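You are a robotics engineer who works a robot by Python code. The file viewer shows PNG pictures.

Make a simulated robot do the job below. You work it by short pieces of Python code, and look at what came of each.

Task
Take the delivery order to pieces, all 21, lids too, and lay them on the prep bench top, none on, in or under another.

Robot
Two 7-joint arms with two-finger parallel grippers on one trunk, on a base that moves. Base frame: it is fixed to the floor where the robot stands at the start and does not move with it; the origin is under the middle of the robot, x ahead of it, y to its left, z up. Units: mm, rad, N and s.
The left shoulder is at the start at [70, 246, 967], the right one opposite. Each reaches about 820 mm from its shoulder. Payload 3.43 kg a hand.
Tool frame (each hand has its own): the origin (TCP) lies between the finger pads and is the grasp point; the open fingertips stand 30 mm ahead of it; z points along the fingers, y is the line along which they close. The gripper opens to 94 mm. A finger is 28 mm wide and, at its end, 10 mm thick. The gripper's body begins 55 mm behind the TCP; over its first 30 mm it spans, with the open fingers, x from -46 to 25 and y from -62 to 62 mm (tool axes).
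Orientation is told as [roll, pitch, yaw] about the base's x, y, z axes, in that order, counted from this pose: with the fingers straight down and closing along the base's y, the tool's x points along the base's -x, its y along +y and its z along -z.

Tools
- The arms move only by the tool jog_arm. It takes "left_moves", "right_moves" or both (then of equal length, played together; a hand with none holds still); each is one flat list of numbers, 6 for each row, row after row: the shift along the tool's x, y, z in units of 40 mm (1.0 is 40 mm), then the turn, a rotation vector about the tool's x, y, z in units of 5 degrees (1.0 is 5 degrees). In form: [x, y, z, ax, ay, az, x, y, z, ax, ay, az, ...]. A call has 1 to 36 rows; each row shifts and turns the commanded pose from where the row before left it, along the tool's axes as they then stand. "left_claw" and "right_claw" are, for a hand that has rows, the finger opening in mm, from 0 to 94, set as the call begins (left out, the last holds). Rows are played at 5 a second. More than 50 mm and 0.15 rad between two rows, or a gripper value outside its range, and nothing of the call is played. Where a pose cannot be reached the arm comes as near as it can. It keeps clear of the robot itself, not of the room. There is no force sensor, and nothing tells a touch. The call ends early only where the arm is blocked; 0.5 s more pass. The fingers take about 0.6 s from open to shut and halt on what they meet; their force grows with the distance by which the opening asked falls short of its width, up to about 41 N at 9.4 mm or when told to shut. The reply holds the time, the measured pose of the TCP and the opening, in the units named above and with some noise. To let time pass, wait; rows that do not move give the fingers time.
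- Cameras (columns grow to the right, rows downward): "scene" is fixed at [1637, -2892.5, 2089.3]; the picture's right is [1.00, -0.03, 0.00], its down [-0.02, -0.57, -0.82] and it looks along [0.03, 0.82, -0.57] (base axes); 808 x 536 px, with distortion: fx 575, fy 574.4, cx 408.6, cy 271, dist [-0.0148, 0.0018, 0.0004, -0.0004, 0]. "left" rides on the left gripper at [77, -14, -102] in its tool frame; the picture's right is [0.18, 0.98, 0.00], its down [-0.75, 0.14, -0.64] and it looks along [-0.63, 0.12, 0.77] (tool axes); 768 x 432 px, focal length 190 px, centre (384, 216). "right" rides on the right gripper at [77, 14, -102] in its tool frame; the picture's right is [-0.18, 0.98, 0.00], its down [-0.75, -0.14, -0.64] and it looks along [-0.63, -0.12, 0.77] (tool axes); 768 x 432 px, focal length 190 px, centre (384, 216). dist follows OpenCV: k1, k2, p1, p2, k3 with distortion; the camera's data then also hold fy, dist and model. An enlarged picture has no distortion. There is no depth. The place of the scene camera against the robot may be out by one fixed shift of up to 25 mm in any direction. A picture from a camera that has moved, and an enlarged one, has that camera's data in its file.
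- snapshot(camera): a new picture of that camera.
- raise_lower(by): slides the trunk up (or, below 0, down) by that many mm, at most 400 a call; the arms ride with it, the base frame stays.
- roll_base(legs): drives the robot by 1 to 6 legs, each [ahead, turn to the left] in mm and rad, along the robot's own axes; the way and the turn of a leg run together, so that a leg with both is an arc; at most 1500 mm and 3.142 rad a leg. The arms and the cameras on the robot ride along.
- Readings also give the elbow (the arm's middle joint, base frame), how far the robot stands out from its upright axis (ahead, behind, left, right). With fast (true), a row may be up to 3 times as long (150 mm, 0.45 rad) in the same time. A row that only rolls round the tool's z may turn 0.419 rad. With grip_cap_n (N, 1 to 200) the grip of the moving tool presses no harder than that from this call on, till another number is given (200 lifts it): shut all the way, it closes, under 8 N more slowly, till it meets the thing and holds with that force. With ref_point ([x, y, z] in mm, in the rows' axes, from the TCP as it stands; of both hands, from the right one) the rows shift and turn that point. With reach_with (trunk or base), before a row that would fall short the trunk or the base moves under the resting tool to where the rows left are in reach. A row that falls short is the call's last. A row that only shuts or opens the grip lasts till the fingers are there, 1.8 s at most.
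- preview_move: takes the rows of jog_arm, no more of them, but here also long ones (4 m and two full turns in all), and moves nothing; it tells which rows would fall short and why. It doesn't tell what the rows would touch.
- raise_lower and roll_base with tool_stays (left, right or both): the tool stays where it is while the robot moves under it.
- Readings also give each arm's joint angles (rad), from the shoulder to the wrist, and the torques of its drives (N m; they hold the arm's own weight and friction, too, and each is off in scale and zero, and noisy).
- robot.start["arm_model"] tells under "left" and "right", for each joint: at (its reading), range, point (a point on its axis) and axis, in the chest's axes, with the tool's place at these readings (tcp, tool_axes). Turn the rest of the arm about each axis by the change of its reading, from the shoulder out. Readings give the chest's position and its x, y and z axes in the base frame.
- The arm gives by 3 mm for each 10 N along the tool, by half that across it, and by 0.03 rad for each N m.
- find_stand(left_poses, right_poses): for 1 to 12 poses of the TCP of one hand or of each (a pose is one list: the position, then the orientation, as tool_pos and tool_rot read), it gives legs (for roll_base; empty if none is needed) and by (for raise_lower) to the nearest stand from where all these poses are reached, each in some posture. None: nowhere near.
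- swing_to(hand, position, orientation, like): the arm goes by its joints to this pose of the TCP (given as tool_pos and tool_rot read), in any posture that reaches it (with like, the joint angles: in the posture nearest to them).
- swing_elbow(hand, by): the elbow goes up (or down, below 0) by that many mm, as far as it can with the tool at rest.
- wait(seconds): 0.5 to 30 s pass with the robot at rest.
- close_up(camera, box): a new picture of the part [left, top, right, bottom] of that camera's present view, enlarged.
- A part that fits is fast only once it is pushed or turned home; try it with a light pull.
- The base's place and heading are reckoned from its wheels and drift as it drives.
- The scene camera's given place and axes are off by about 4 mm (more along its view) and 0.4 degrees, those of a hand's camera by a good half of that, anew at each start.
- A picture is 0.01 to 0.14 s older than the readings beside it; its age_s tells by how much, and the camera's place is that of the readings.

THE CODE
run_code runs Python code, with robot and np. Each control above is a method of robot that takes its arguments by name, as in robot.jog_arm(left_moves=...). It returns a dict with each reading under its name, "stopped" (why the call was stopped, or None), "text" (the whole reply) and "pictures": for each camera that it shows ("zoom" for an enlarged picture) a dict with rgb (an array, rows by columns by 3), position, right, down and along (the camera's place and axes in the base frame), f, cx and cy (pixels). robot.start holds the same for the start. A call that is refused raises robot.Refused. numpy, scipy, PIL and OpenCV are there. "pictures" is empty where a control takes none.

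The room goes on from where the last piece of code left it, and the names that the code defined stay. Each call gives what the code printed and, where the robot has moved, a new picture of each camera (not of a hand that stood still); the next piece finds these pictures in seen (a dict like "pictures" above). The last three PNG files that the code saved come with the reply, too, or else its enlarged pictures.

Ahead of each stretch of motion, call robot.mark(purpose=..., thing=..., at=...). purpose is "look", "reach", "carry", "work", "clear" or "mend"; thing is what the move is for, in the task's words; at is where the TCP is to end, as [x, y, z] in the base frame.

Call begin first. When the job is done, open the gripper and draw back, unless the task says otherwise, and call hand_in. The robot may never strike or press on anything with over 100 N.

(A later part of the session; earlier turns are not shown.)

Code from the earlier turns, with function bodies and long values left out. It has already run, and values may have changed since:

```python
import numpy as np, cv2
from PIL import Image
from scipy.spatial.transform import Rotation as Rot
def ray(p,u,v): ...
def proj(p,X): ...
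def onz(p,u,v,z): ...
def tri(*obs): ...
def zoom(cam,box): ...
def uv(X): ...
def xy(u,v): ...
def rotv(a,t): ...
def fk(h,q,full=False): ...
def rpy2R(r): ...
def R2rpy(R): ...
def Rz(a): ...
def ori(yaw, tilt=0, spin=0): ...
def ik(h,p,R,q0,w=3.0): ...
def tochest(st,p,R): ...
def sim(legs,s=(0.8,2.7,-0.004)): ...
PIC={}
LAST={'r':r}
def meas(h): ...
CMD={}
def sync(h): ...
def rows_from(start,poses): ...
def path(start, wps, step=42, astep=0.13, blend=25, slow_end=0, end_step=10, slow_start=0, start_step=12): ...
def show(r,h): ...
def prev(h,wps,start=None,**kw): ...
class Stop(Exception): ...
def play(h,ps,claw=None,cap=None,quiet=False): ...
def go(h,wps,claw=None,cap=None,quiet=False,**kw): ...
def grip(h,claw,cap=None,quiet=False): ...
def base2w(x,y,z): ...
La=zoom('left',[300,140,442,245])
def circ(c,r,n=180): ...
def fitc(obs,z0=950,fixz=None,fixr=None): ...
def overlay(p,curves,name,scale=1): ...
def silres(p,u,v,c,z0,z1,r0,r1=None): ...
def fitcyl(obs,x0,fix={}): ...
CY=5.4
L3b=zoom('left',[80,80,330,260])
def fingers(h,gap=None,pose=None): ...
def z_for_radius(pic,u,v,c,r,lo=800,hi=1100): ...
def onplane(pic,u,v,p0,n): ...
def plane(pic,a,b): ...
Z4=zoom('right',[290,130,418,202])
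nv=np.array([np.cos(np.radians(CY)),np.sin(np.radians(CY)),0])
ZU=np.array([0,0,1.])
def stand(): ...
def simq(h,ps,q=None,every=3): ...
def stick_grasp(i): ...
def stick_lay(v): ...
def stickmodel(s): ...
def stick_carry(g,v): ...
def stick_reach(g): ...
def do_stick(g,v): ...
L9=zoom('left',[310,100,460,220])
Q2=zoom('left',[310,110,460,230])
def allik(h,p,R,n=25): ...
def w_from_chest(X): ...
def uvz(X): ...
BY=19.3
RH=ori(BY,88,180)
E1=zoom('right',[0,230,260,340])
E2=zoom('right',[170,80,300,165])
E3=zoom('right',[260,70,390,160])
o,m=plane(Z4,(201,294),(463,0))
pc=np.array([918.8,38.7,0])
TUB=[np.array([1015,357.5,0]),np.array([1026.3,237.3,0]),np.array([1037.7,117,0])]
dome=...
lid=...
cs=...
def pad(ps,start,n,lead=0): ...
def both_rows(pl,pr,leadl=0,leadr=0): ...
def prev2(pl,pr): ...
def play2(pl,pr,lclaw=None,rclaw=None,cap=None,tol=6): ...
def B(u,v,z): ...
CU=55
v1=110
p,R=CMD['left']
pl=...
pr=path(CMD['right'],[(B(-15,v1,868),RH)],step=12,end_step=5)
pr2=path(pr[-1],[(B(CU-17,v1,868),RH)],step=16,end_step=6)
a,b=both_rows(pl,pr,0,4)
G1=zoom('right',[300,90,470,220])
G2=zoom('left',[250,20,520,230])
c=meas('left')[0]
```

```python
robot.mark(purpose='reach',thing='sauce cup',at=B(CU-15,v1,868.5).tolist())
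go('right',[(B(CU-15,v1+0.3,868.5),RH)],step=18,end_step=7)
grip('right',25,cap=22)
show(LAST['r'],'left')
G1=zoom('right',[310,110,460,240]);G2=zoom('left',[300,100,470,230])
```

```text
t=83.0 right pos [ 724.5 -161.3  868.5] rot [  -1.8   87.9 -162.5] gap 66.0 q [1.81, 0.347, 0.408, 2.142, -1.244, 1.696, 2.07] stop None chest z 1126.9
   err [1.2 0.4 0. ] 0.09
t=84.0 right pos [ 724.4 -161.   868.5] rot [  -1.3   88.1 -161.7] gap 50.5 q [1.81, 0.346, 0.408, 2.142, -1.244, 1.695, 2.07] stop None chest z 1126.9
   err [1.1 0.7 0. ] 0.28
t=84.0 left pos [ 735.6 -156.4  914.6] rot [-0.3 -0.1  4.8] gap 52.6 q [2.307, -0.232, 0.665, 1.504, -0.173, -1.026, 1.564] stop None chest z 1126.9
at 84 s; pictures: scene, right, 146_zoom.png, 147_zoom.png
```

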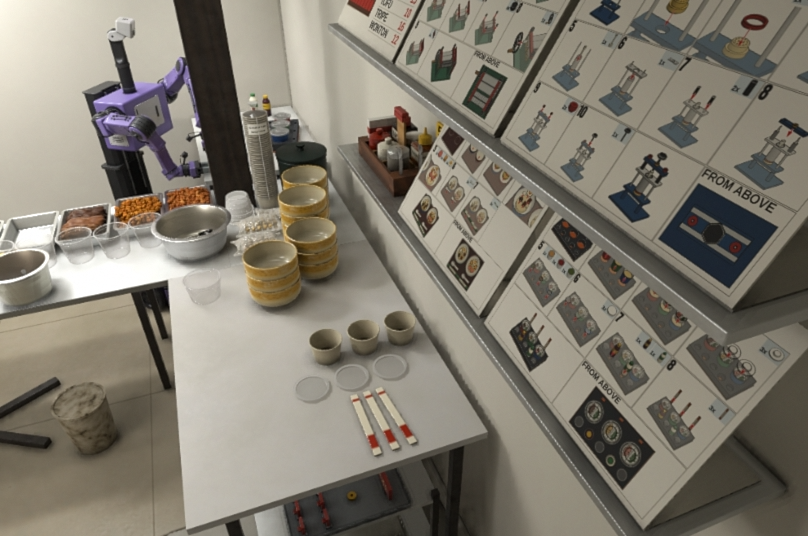

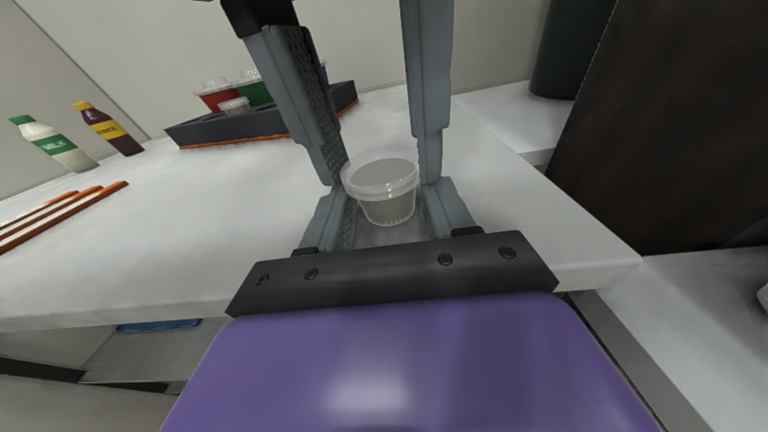

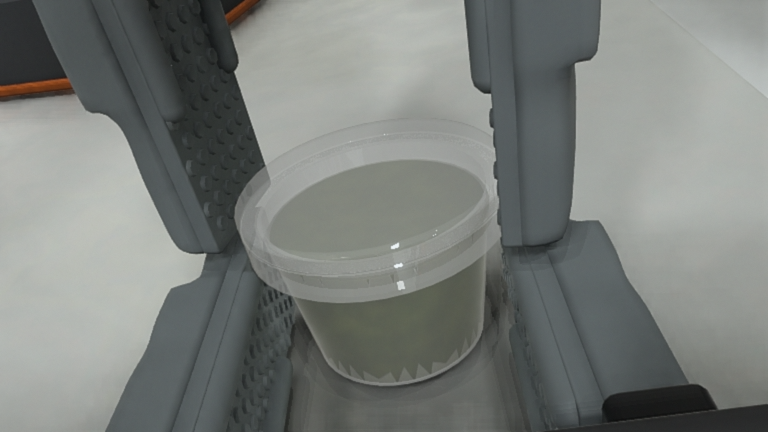

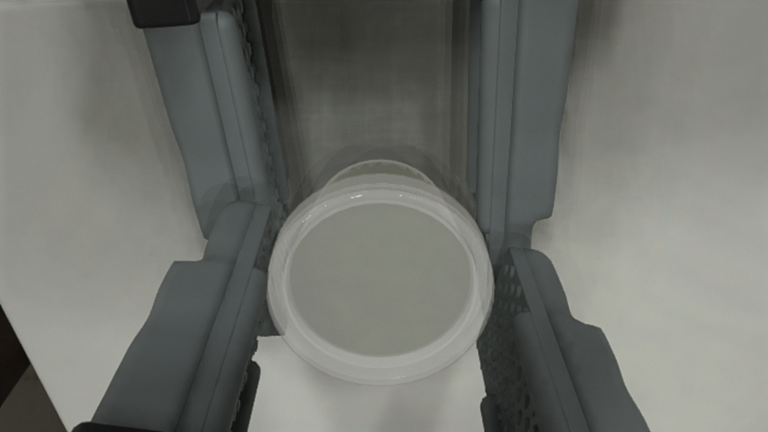

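```python
p,R=CMD['left']
robot.mark(purpose='work',thing='sauce cup lid',at=(p+18*ZU).tolist())
go('left',[(p+18*ZU,R)],step=3,start_step=3,end_step=3,cap=22)
show(LAST['r'],'right');print(LAST['r']['left_joint torques'],LAST['r']['right_joint torques'])
G1=zoom('right',[310,90,460,240]);G2=zoom('left',[300,100,470,230])
```

```text
t=86.0 left pos [ 736.  -156.4  932.6] rot [-0.3 -0.1  4.8] gap 52.3 q [2.34, -0.216, 0.681, 1.506, -0.148, -1.068, 1.567] stop None chest z 1126.9
   err [-1.6  0.6  0.1] 0.43
t=86.0 right pos [ 724.5 -161.   868.8] rot [  -3.6   88.2 -164.2] gap 38.9 q [1.808, 0.347, 0.408, 2.142, -1.248, 1.698, 2.07] stop None chest z 1126.9
[16.62, 7.91, 2.87, -5.38, -0.06, 0.01, 0.12] [10.7, 2.62, 4.1, 1.28, -0.52, 0.47, 0.02]
at 86 s; pictures: scene, right, left, 150_zoom.png, 151_zoom.png
```

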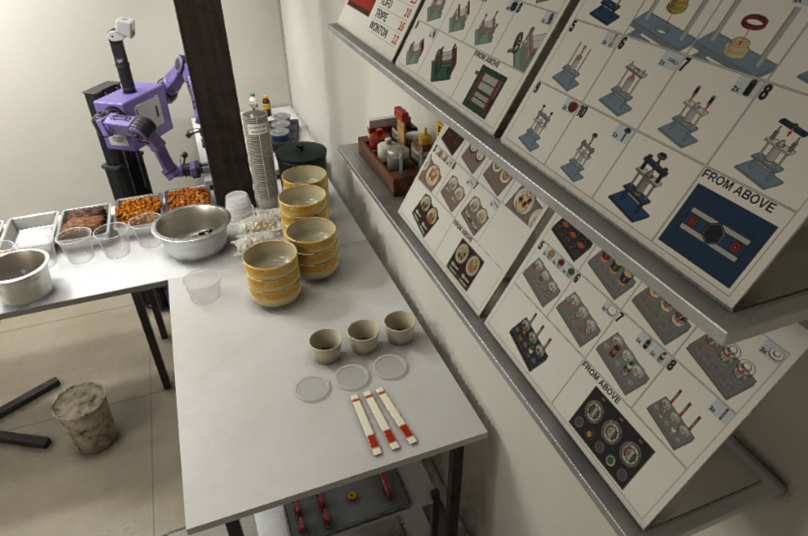

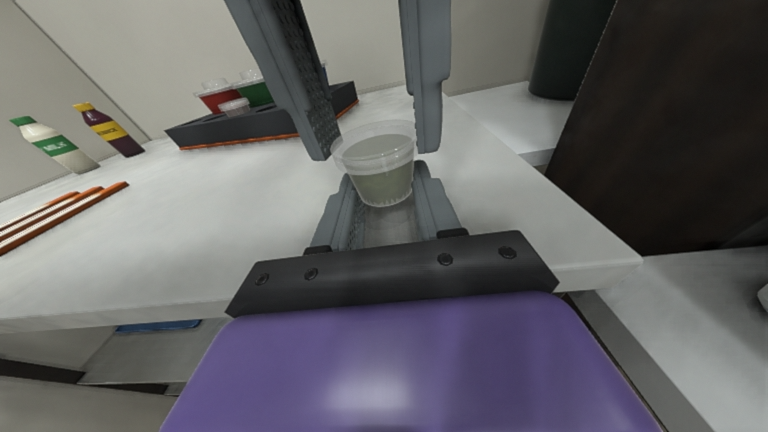

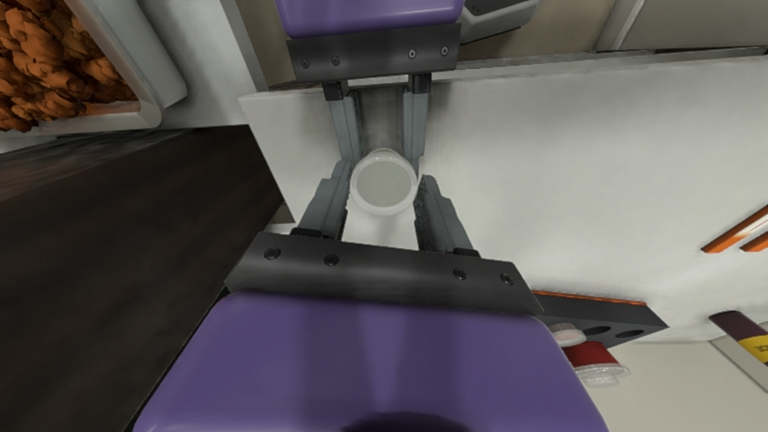

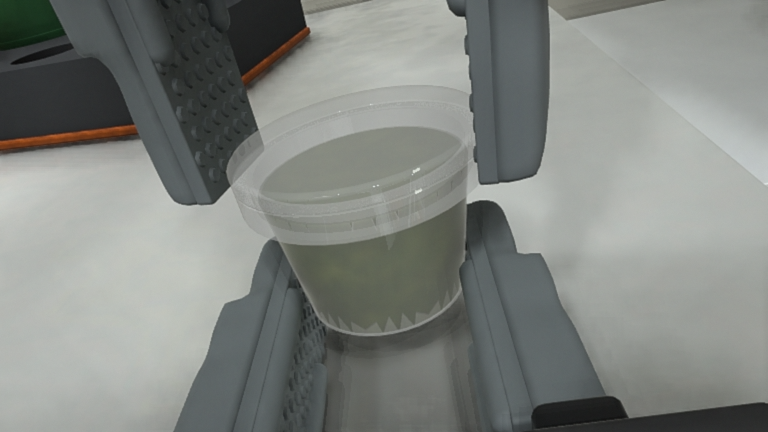

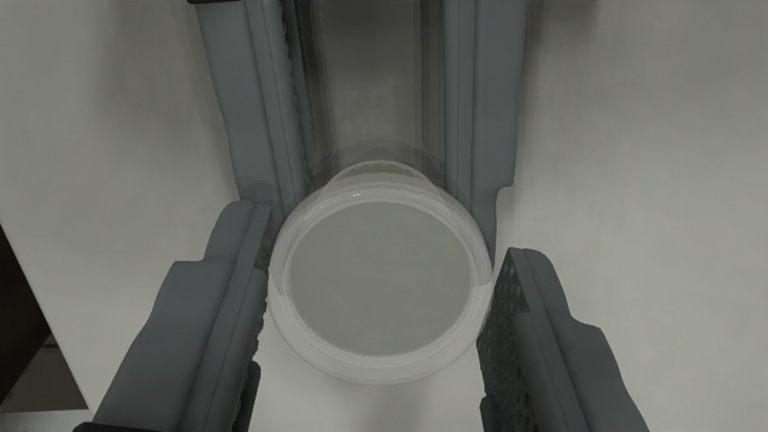

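```python
RH=ori(BY,89,180)
robot.mark(purpose='mend',thing='sauce cup',at=B(CU-12,v1,866).tolist())
p,R=CMD['left']
pl=path(CMD['left'],[(B(CU,v1,914.8),R)],step=8,start_step=5,end_step=5)
pr=path(CMD['right'],[(B(CU-12,v1+0.3,866),RH)],step=3,start_step=3,end_step=3)
a,b=both_rows(pl,pr,3,3)
play2(a,b,rclaw=58)
grip('right',20,cap=25)
G1=zoom('right',[310,110,460,240]);G2=zoom('left',[300,100,470,230])
```

```text
t=88.0 left uvz [ 54.2 110.4 917. ] err [-0.9  0.1  2.2] 0.43 gap 52.3 q [2.31, -0.24, 0.66, 1.5, -0.16, -1.03, 1.56]
t=88.0 right uvz [ 44.3 110.6 866.5] err [1.2 0.7 0.5] 0.24 gap 57.7 q [1.79, 0.34, 0.42, 2.12, -1.26, 1.71, 2.06]
t=88.9 right pos [ 727.6 -160.5  866.5] rot [   8.7   88.9 -151.9] gap 42.3 q [1.789, 0.342, 0.414, 2.121, -1.264, 1.712, 2.063] stop None chest z 1126.9
   err [1.5 0.2 0.5] 0.18
at 89 s; pictures: scene, right, left, 155_zoom.png, 156_zoom.png
```

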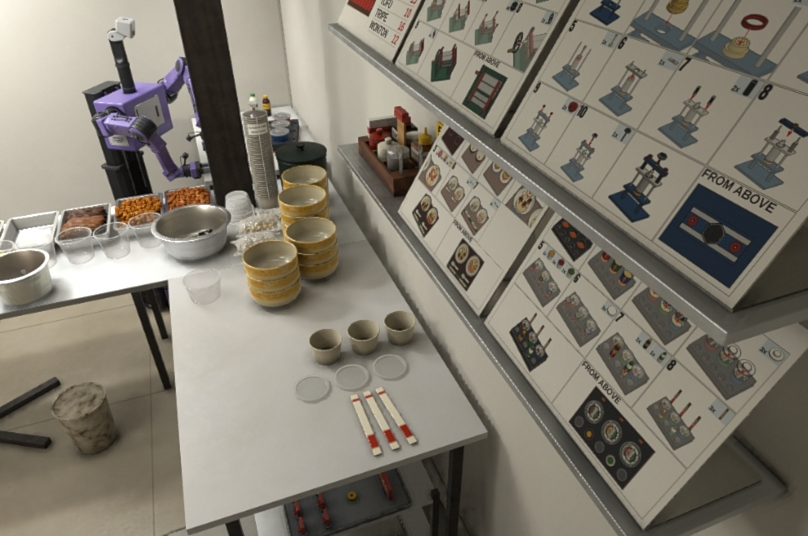

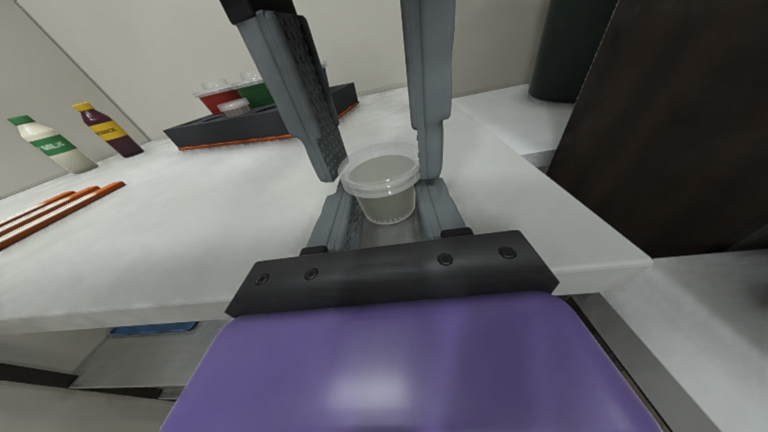

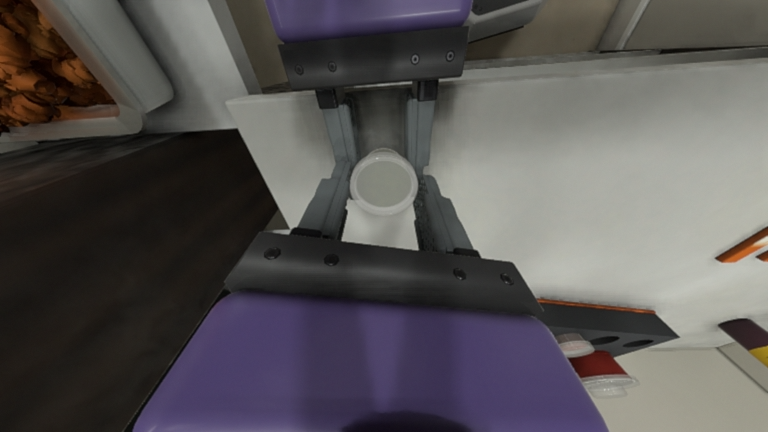

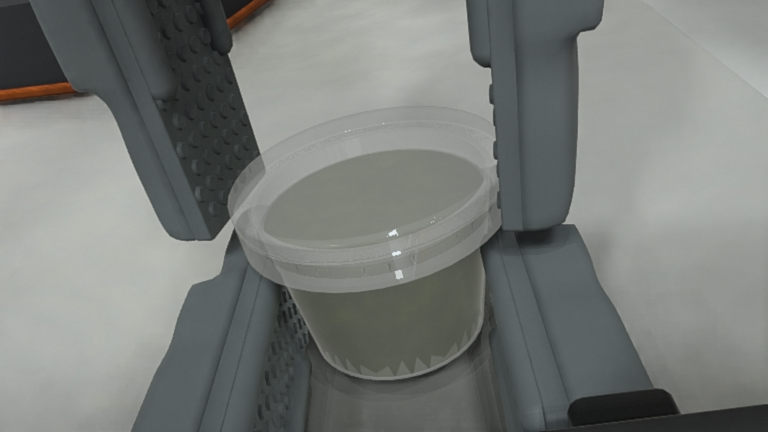

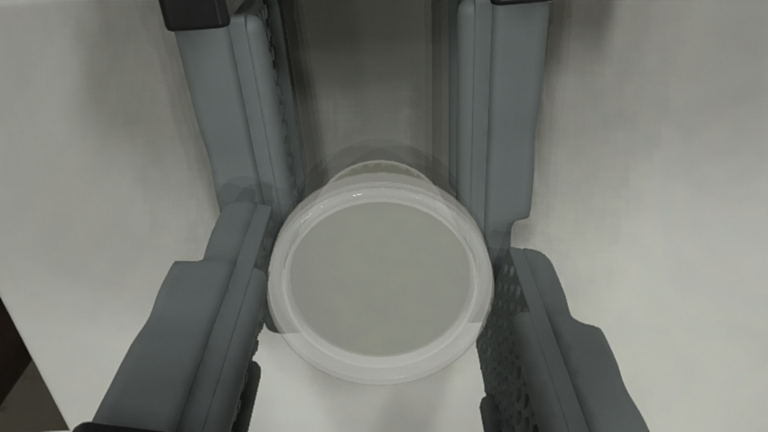

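```python
p,R=CMD['left']
robot.mark(purpose='work',thing='sauce cup lid',at=(p+12*ZU).tolist())
go('left',[(p+12*ZU,R)],step=3,start_step=3,end_step=3,cap=25)
show(LAST['r'],'right');print(LAST['r']['left_joint torques'],LAST['r']['right_joint torques'])
G1=zoom('right',[310,110,460,240]);G2=zoom('left',[300,100,470,230])
```

```text
t=90.2 left pos [ 736.1 -155.7  927.8] rot [-0.3 -0.2  5. ] gap 52.3 q [2.332, -0.227, 0.67, 1.501, -0.145, -1.056, 1.56] stop None chest z 1126.9
   err [-1.5  1.3  1. ] 0.39
t=90.2 right pos [ 726.8 -160.4  866.4] rot [   9.3   88.8 -151.3] gap 42.3 q [1.789, 0.342, 0.414, 2.122, -1.265, 1.714, 2.059] stop None chest z 1126.9
[15.47, 8.55, 2.63, -4.53, -0.01, -0.04, 0.08] [12.21, 1.82, 5.04, 1.44, -0.64, 0.57, -0.02]
at 90 s; pictures: scene, left, 159_zoom.png, 160_zoom.png
```

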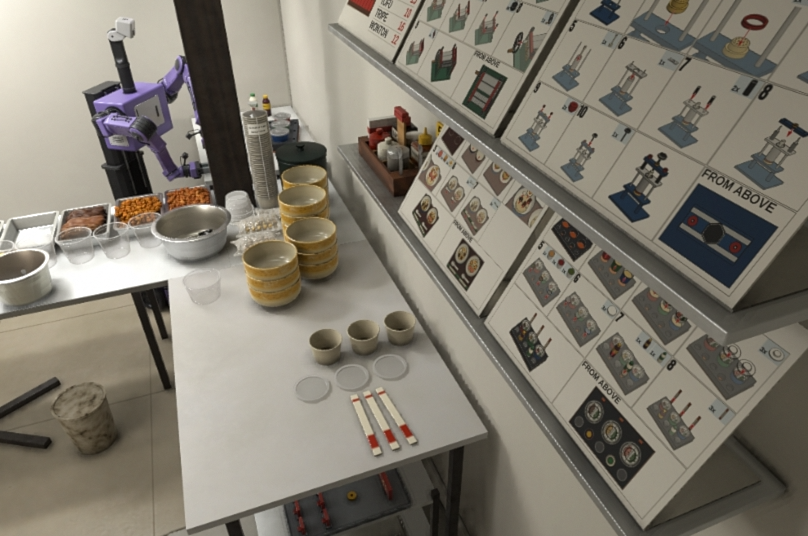

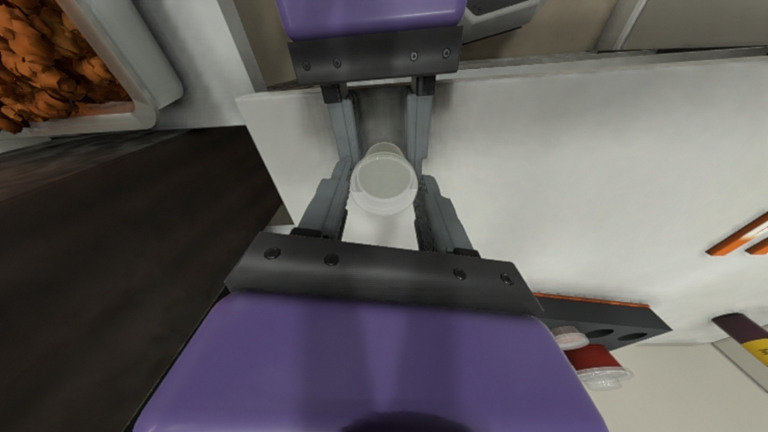

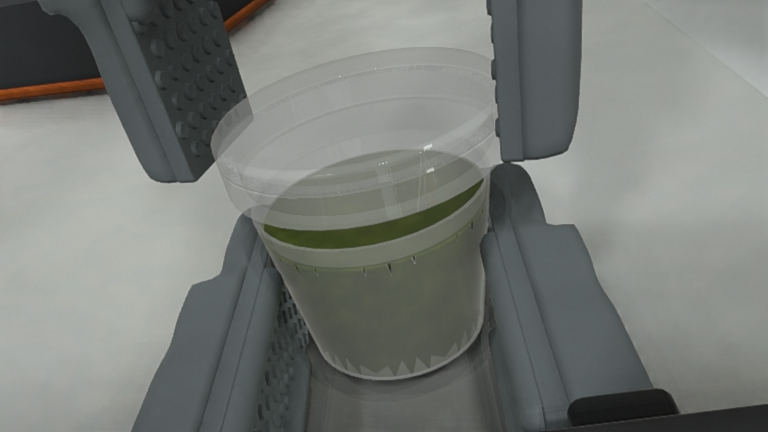

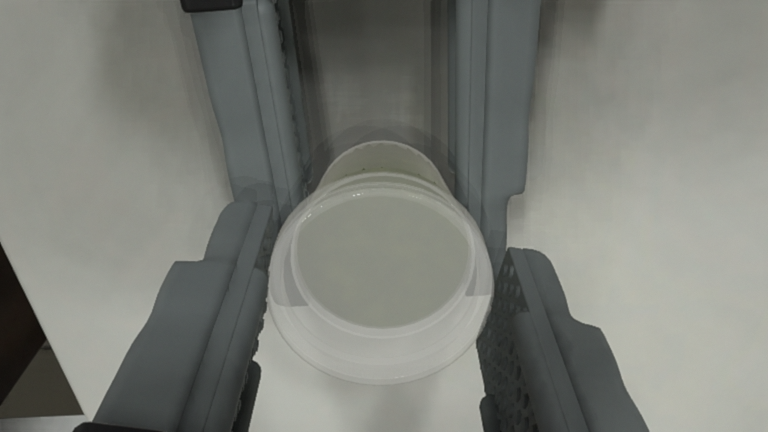

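```python
p,R=CMD['left'];lp=B(155,105,882)
robot.mark(purpose='carry',thing='sauce cup lid',at=lp.tolist())
pl=path(CMD['left'],[(p+18*ZU,R),(np.r_[lp[:2],p[2]+10],R),(lp,R)],blend=20,step=28,end_step=5,slow_end=6)
pr=path(CMD['right'],[(B(CU-12,v1+0.3,864.3),RH)],step=1,start_step=1,end_step=1)
a,b=both_rows(pl,pr,0,2);play2(a,b)
H1=zoom('right',[310,110,460,240]);H2=zoom('left',[300,100,470,230])
robot.mark(purpose='clear',thing='sauce cup and its lid',at=(lp+60*ZU).tolist())
play2([CMD['left']],[CMD['right']],lclaw=68,rclaw=58)
H3=zoom('right',[310,110,460,240]);H4=zoom('left',[300,100,470,230])
Image.fromarray(np.vstack([np.hstack([H1['rgb'],H3['rgb']]),np.hstack([H2['rgb'],H4['rgb']])])).save('a.png')
```

```text
t=92.3 left uvz [154.9 105.3 884.9] err [-0.2  0.3  2.9] 0.46 gap 52.3 q [2.09, -0.15, 0.56, 1.23, -0.2, -1.12, 1.4]
t=92.3 right uvz [ 43.6 110.6 865.2] err [0.5 0.5 0.9] 0.24 gap 42.3 q [1.78, 0.34, 0.42, 2.12, -1.27, 1.72, 2.06]
t=92.8 left uvz [152.8 105.1 882.4] err [-2.1 -0.6  0.4] 0.46 gap 68.0 q [2.08, -0.15, 0.56, 1.23, -0.2, -1.12, 1.4]
t=92.8 right uvz [ 43.2 110.9 865.2] err [-0.   0.6  0.9] 0.33 gap 58.3 q [1.78, 0.34, 0.42, 2.12, -1.27, 1.72, 2.06]
at 93 s; pictures: scene, right, left, a.png
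```

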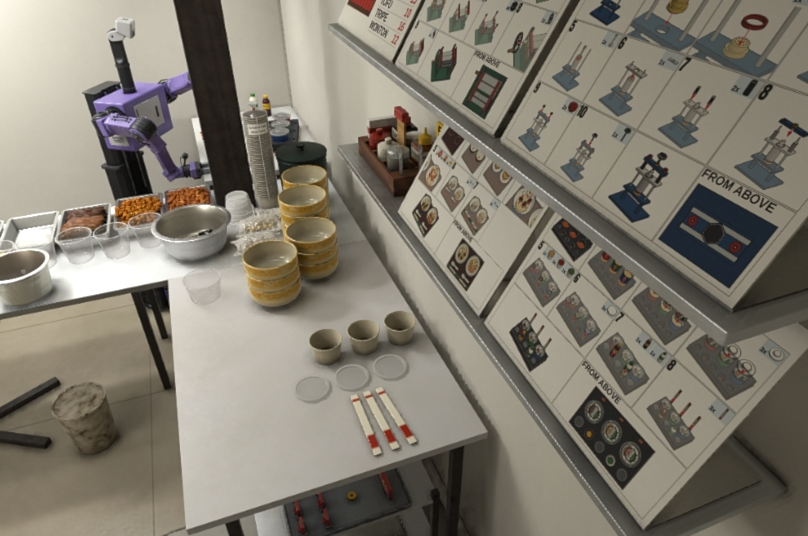

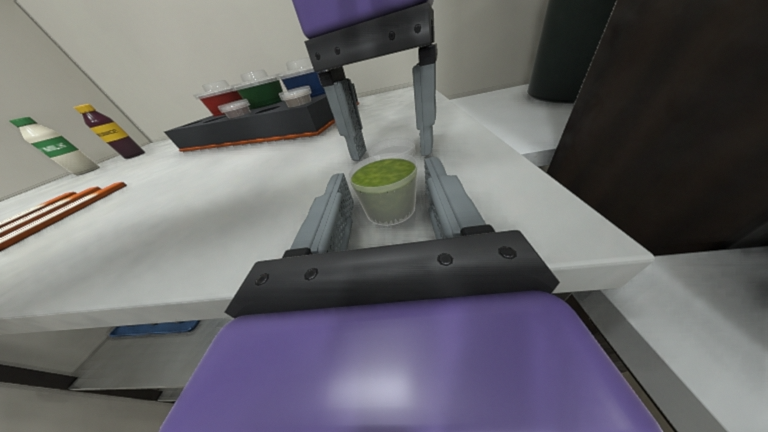

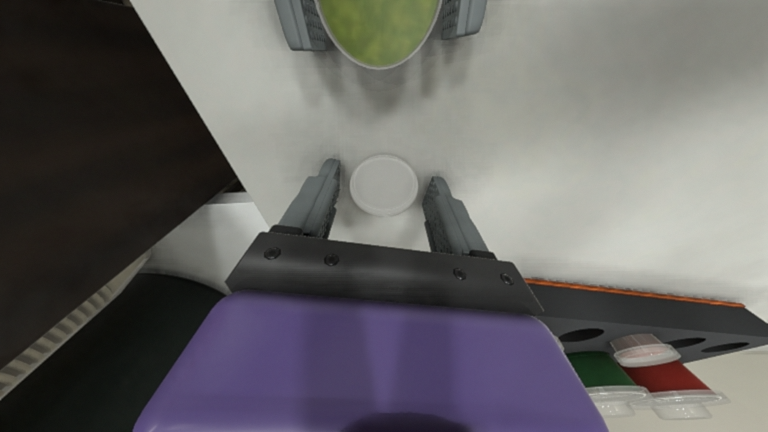

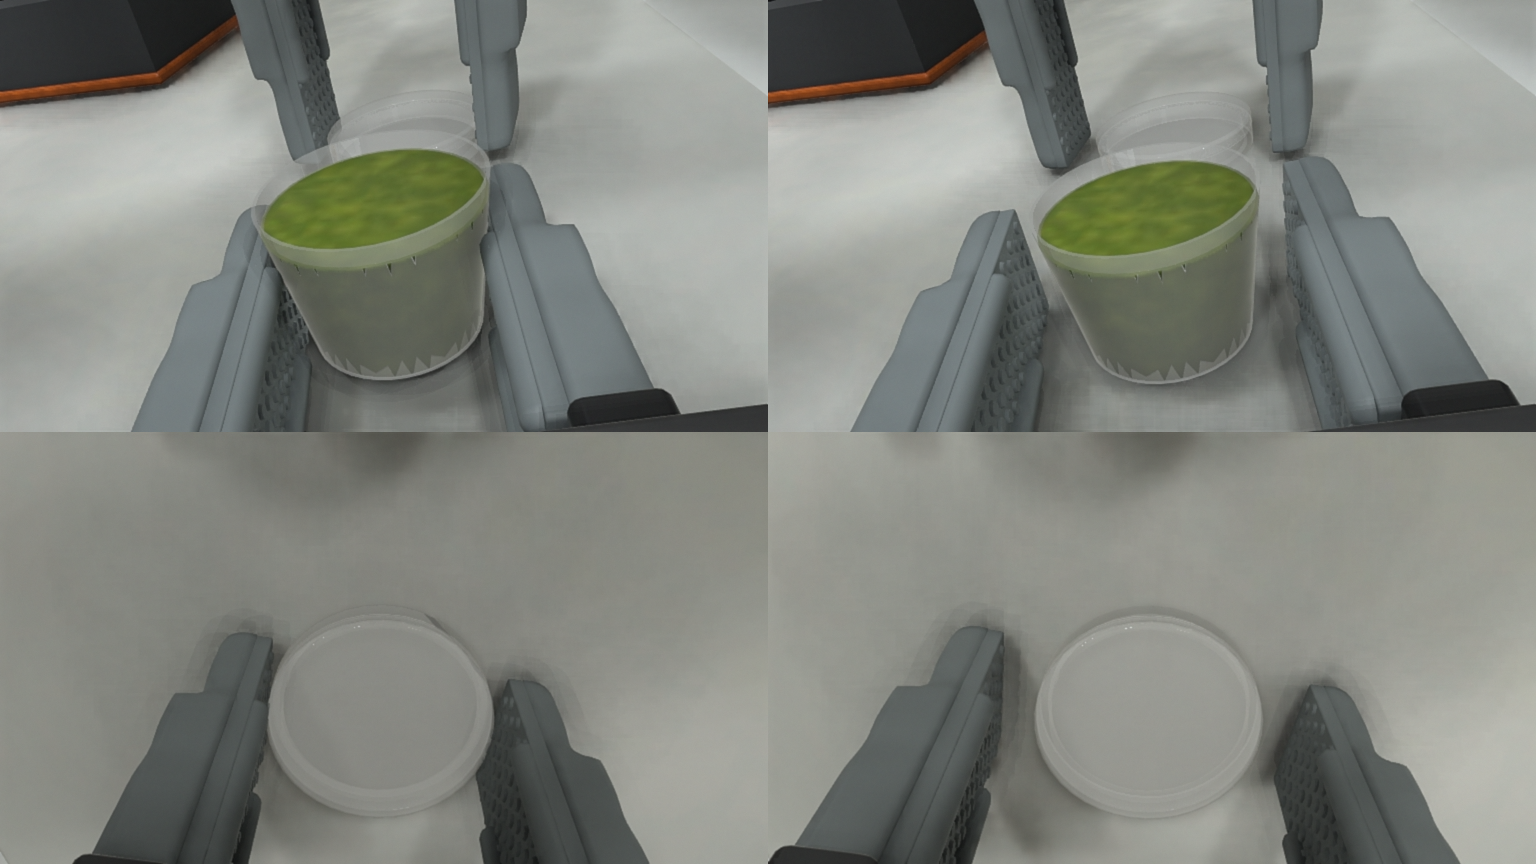

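```python
ZB=850.5
TP=[(250,465,35),(222,340,20),(200,215,5)]
def hold_pose(i,back=0,up=0):
    u,v,yw=TP[i];R=ori(BY+yw,75,180)
    return B(u,v,ZB+37)-(15+back)*R[:,2]+up*ZU,R
p,R=CMD['right']
w=[(B(-12,v1,868),R),(B(-12,v1+5,940),ori(BY+5,82,180)),(B(60,280,945),ori(BY+25,75,180)),hold_pose(0,70,10),hold_pose(0)]
print(prev('right',w))
q=simq('right',path(CMD['right'],w))
w2=w+[hold_pose(0,75),hold_pose(1,60),hold_pose(1),hold_pose(1,75),hold_pose(2,60),hold_pose(2)]
ps=path(CMD['right'],w2,step=50,end_step=50,start_step=50,blend=1);print(len(ps),robot.preview_move(right_moves=rows_from(CMD['right'],ps[:36]))['text'])
```

```text
('every row is in reach', 16)
   0 [ 709. -167.  866.] [1.79, 0.37, 0.39, 2.17, -1.32, 1.75, 2.03] 0.0
   3 [ 673. -167.  935.] [2.19, 0.42, 0.27, 2.48, -1.17, 1.52, 2.17] 0.0
   6 [682. -54. 943.] [2.19, 0.2, 0.55, 2.4, -0.89, 1.29, 2.25] 0.0
   9 [708.  59. 937.] [2.12, -0.05, 0.75, 2.13, -0.71, 1.05, 2.34] 0.0
   12 [754. 167. 920.] [1.95, -0.29, 0.84, 1.7, -0.65, 0.79, 2.46] 0.0
   15 [796. 231. 891.] [1.61, -0.37, 0.96, 1.29, -0.61, 0.52, 2.3] 0.0
max step 0.2 max err 0.0
21 every row is in reach
at 93 s; pictures: scene
```

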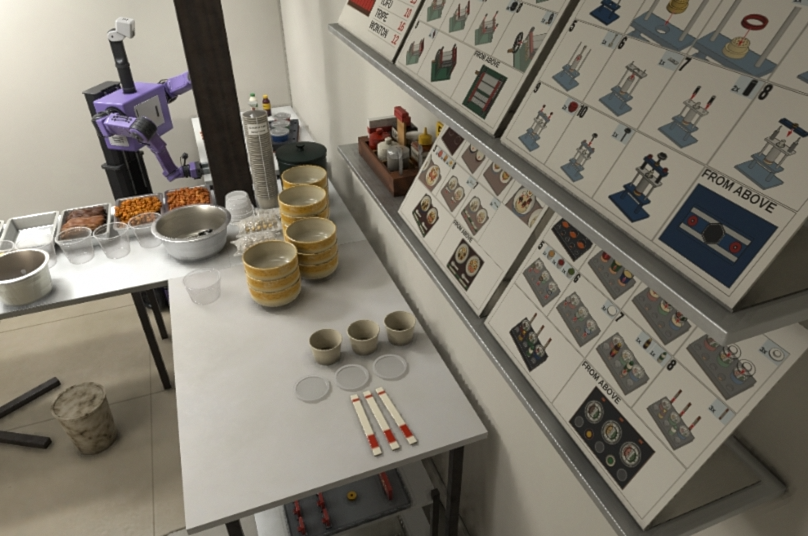

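```python
p,R=CMD['left'];tp=TUB[0]+1022*ZU
robot.mark(purpose='reach',thing='red tub lid',at=(TUB[0]+982*ZU).tolist())
pl=path(CMD['left'],[(np.r_[p[:2],1000],R),(np.array([930,150,1040]),ori(CY)),(tp+12*ZU,ori(CY)),(tp,ori(CY))],blend=40)
p,R=CMD['right']
pr=path(CMD['right'],[(B(25,v1,925),ori(BY,84,180)),(B(65,230,940),ori(BY+20,75,180)),hold_pose(0,80,5)],blend=25,step=32)
a,b=both_rows(pl,pr,0,5);print(prev2(a,b))
play2(a,b,lclaw=72,rclaw=94)
T1=zoom('left',[300,100,480,240]);T2=zoom('right',[380,20,640,170])
def tubmodel(c): return [circ(c+z*ZU,r) for z,r in[(965,24.5),(950,24.5),(950,52),(941,52)]]
overlay(T1,tubmodel(TUB[0])+fingers('left'),'a.png',1.5);overlay(T2,tubmodel(TUB[0])+tubmodel(TUB[1])+fingers('left'),'b.png',1.5)
```

```text
('every row is in reach', 19)
t=97.3 left uvz [ 485.4  503.7 1024.3] err [-1.4 -0.7  2.3] 0.12 gap 72.0 q [2.21, 0.7, 0.35, 0.83, -0.18, -1.7, 0.66]
t=97.3 right uvz [176.6 410.9 918.1] err [ 2.2 -0.8  1. ] 0.15 gap 94.2 q [1.84, -0.2, 0.91, 1.7, -0.64, 0.73, 2.3]
at 97 s; pictures: scene, right, left, a.png, b.png
```

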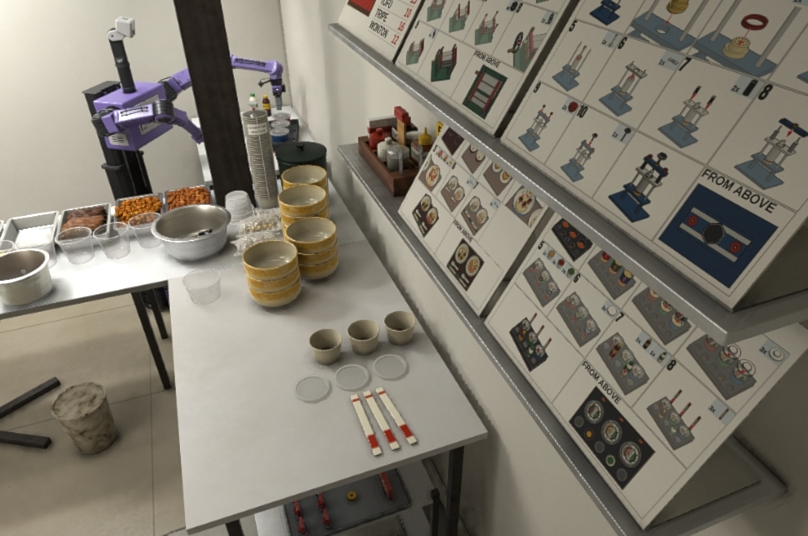

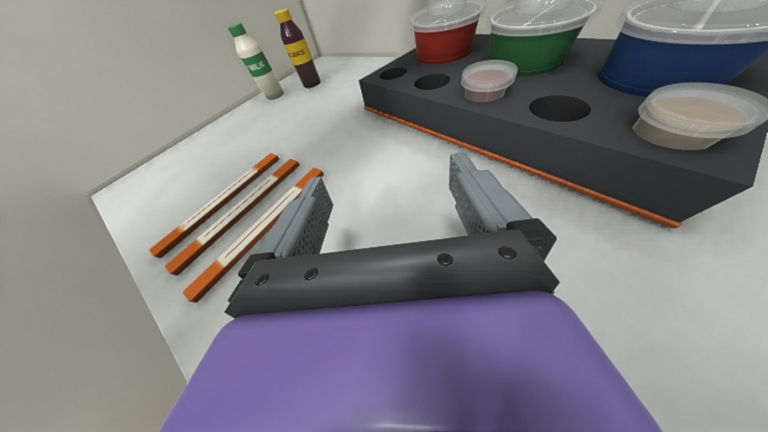

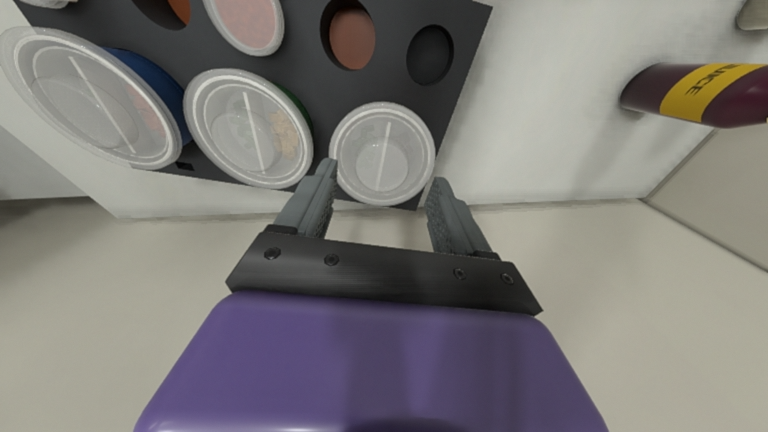

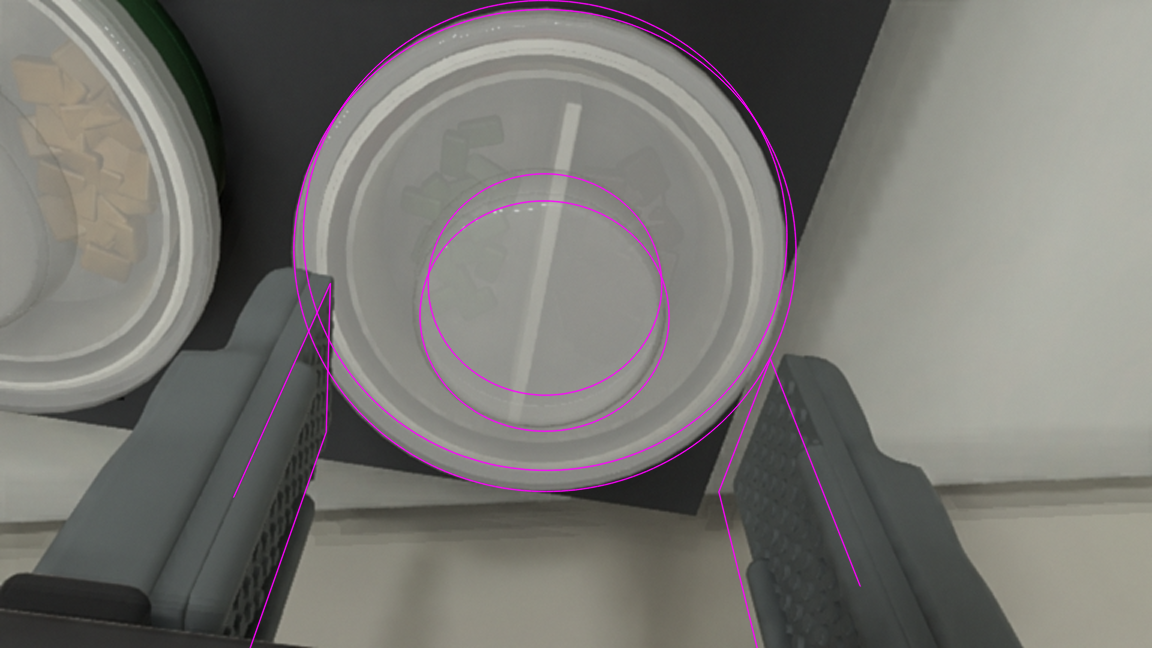

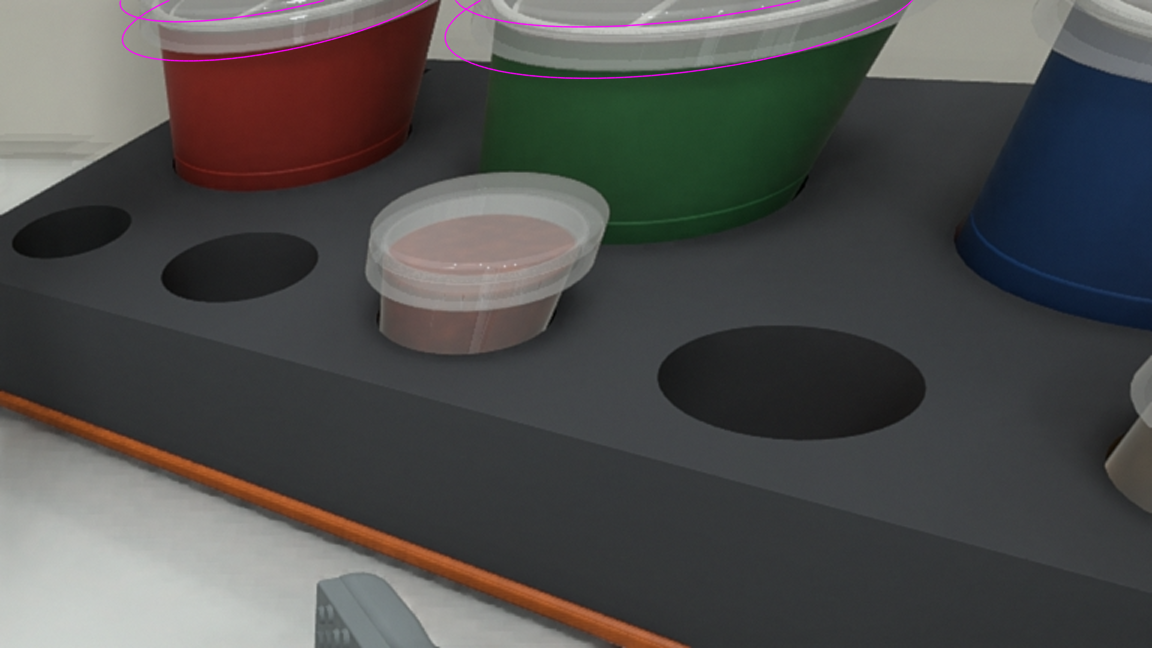

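```python
TUB=[np.array([1015,356.3,0]),np.array([1026.3,236.5,0]),np.array([1037.7,116.5,0])]
g=TUB[0]+981*ZU
robot.mark(purpose='reach',thing='red tub lid',at=g.tolist())
go('left',[(g,ori(CY))],step=16,end_step=6)
grip('left',25,cap=30)
Q1=zoom('left',[280,90,500,240]);S1=zoom('scene',[260,100,300,145]);print(LAST['r']['left_joint torques'])
assert 44<LAST['r']['left_finger_gap']<56
robot.mark(purpose='work',thing='red tub lid',at=(g+20*ZU).tolist())
go('left',[(g+20*ZU,ori(CY))],step=7,start_step=4,slow_start=8,end_step=7)
print(LAST['r']['left_joint torques'])
Q2=zoom('left',[280,90,500,240]);S2=zoom('scene',[260,100,300,145])
Image.fromarray(np.hstack([Q1['rgb'],Q2['rgb']])).save('a.png');Image.fromarray(np.hstack([S1['rgb'],S2['rgb']])).save('b.png')
```

```text
t=98.5 left pos [1015.5  356.1  983. ] rot [-0.1  0.   5.4] gap 72.0 q [2.154, 0.705, 0.342, 0.871, -0.216, -1.583, 0.616] stop None chest z 1128.8
   err [ 0.5 -0.2  2. ] 0.12
t=99.6 left pos [1015.9  355.7  982.7] rot [-0.1  0.1  5.4] gap 51.4 q [2.152, 0.703, 0.342, 0.867, -0.215, -1.585, 0.618] stop None chest z 1128.7
   err [ 0.9 -0.6  1.7] 0.16
[18.51, -8.03, 4.04, -4.45, -0.01, 0.08, 0.06]
t=100.9 left pos [1014.7  356.3 1001.2] rot [-0.1  0.1  5.4] gap 51.4 q [2.175, 0.709, 0.379, 0.852, -0.222, -1.653, 0.653] stop None chest z 1126.6
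   err [-0.3  0.   0.2] 0.16
[19.55, -8.14, 3.96, -4.84, 0.0, -0.06, 0.11]
at 101 s; pictures: scene, left, a.png, b.png
```

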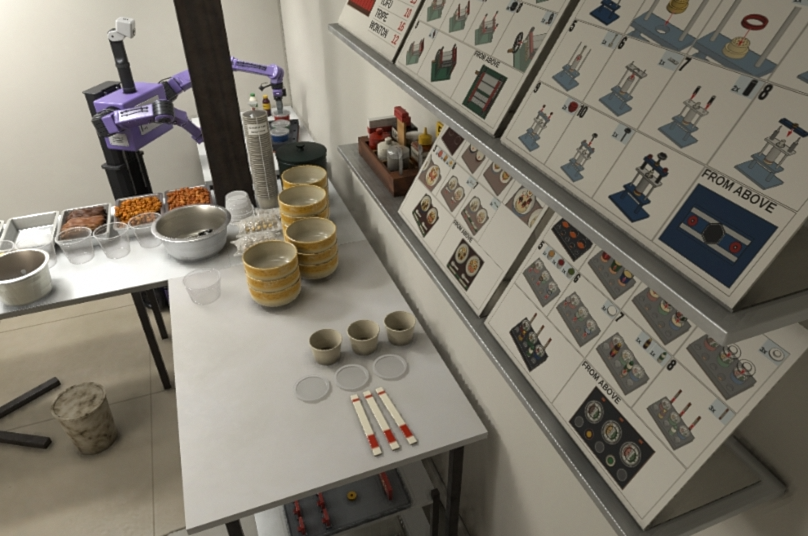

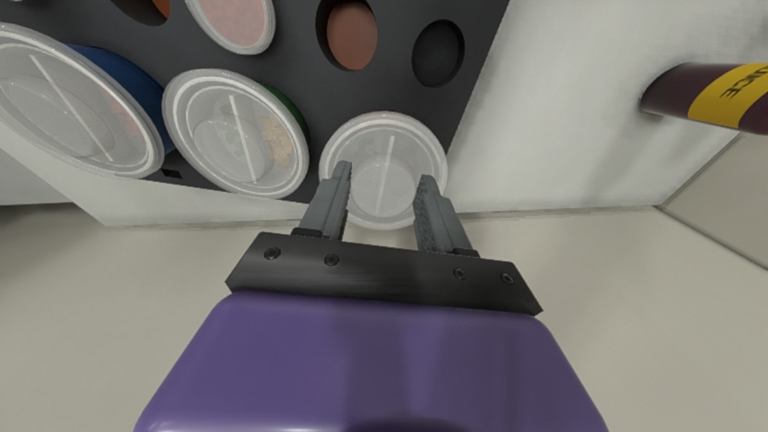

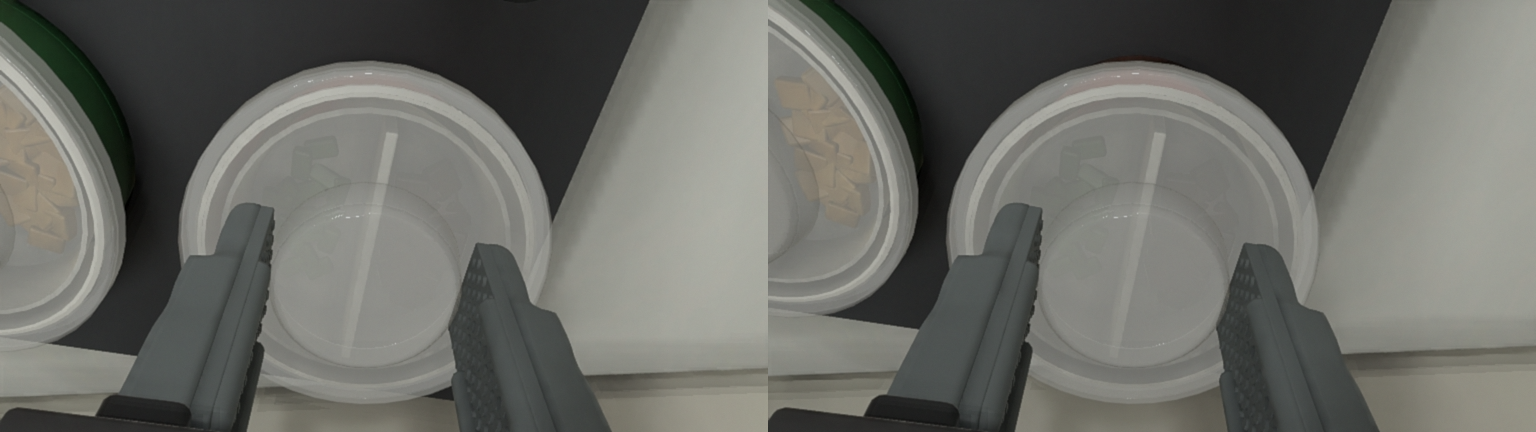

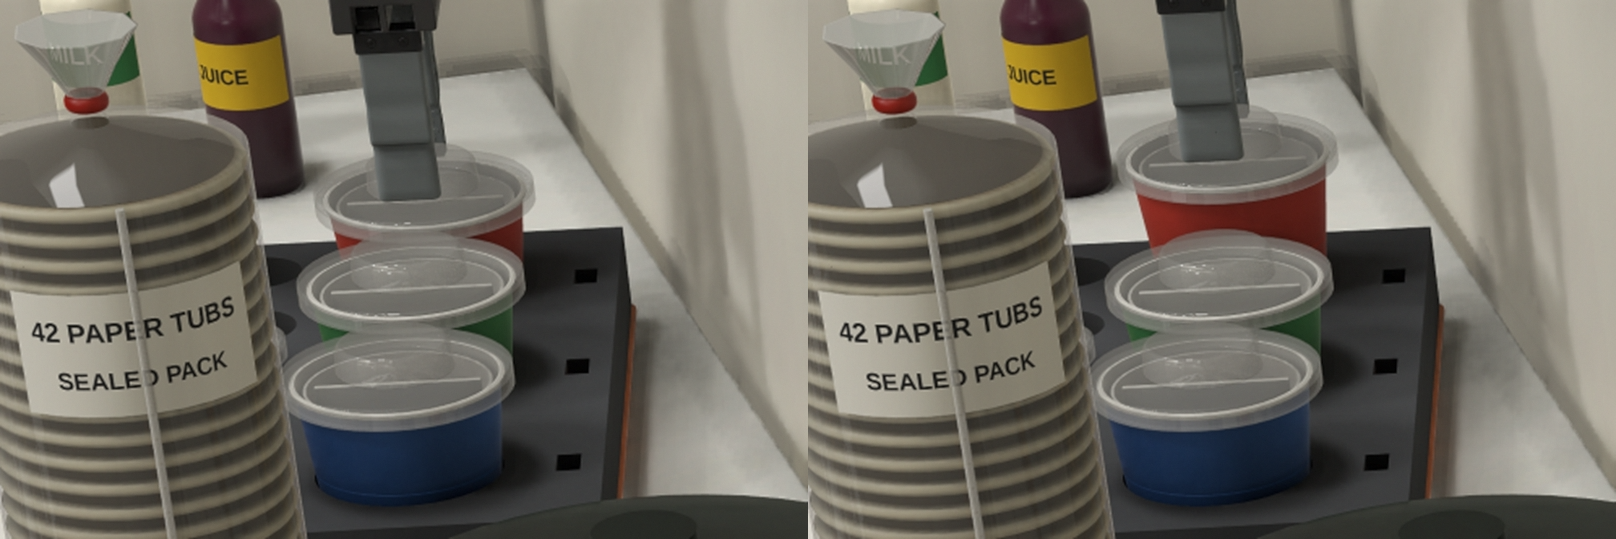

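```python
tp=B(TP[0][0],TP[0][1],973.0);R=ori(CY)
robot.mark(purpose='carry',thing='red tub',at=tp.tolist())
go('left',[(TUB[0]+1050*ZU,R),(np.r_[tp[:2],1045],R),(tp,R)],blend=25,step=26,start_step=8,end_step=4,slow_end=6)
print(LAST['r']['left_joint torques'])
T3=zoom('right',[290,30,500,230]);c=meas('left')[0]
overlay(T3,[circ([c[0],c[1],z],r) for z,r in[(850.5,39),(890.5,43),(931.5,52)]]+fingers('right'),'a.png',1.5)
```

```text
t=104.7 left pos [804.9 244.  973.5] rot [-0.1  0.1  5.4] gap 51.5 q [2.676, 1.295, 0.475, 2.075, -0.822, -1.74, 1.532] stop None chest z 1128.3
   err [0.6 1.5 0.5] 0.16
[10.45, -10.48, 8.67, -1.12, -0.19, 0.1, -0.03]
at 105 s; pictures: scene, left, a.png
```

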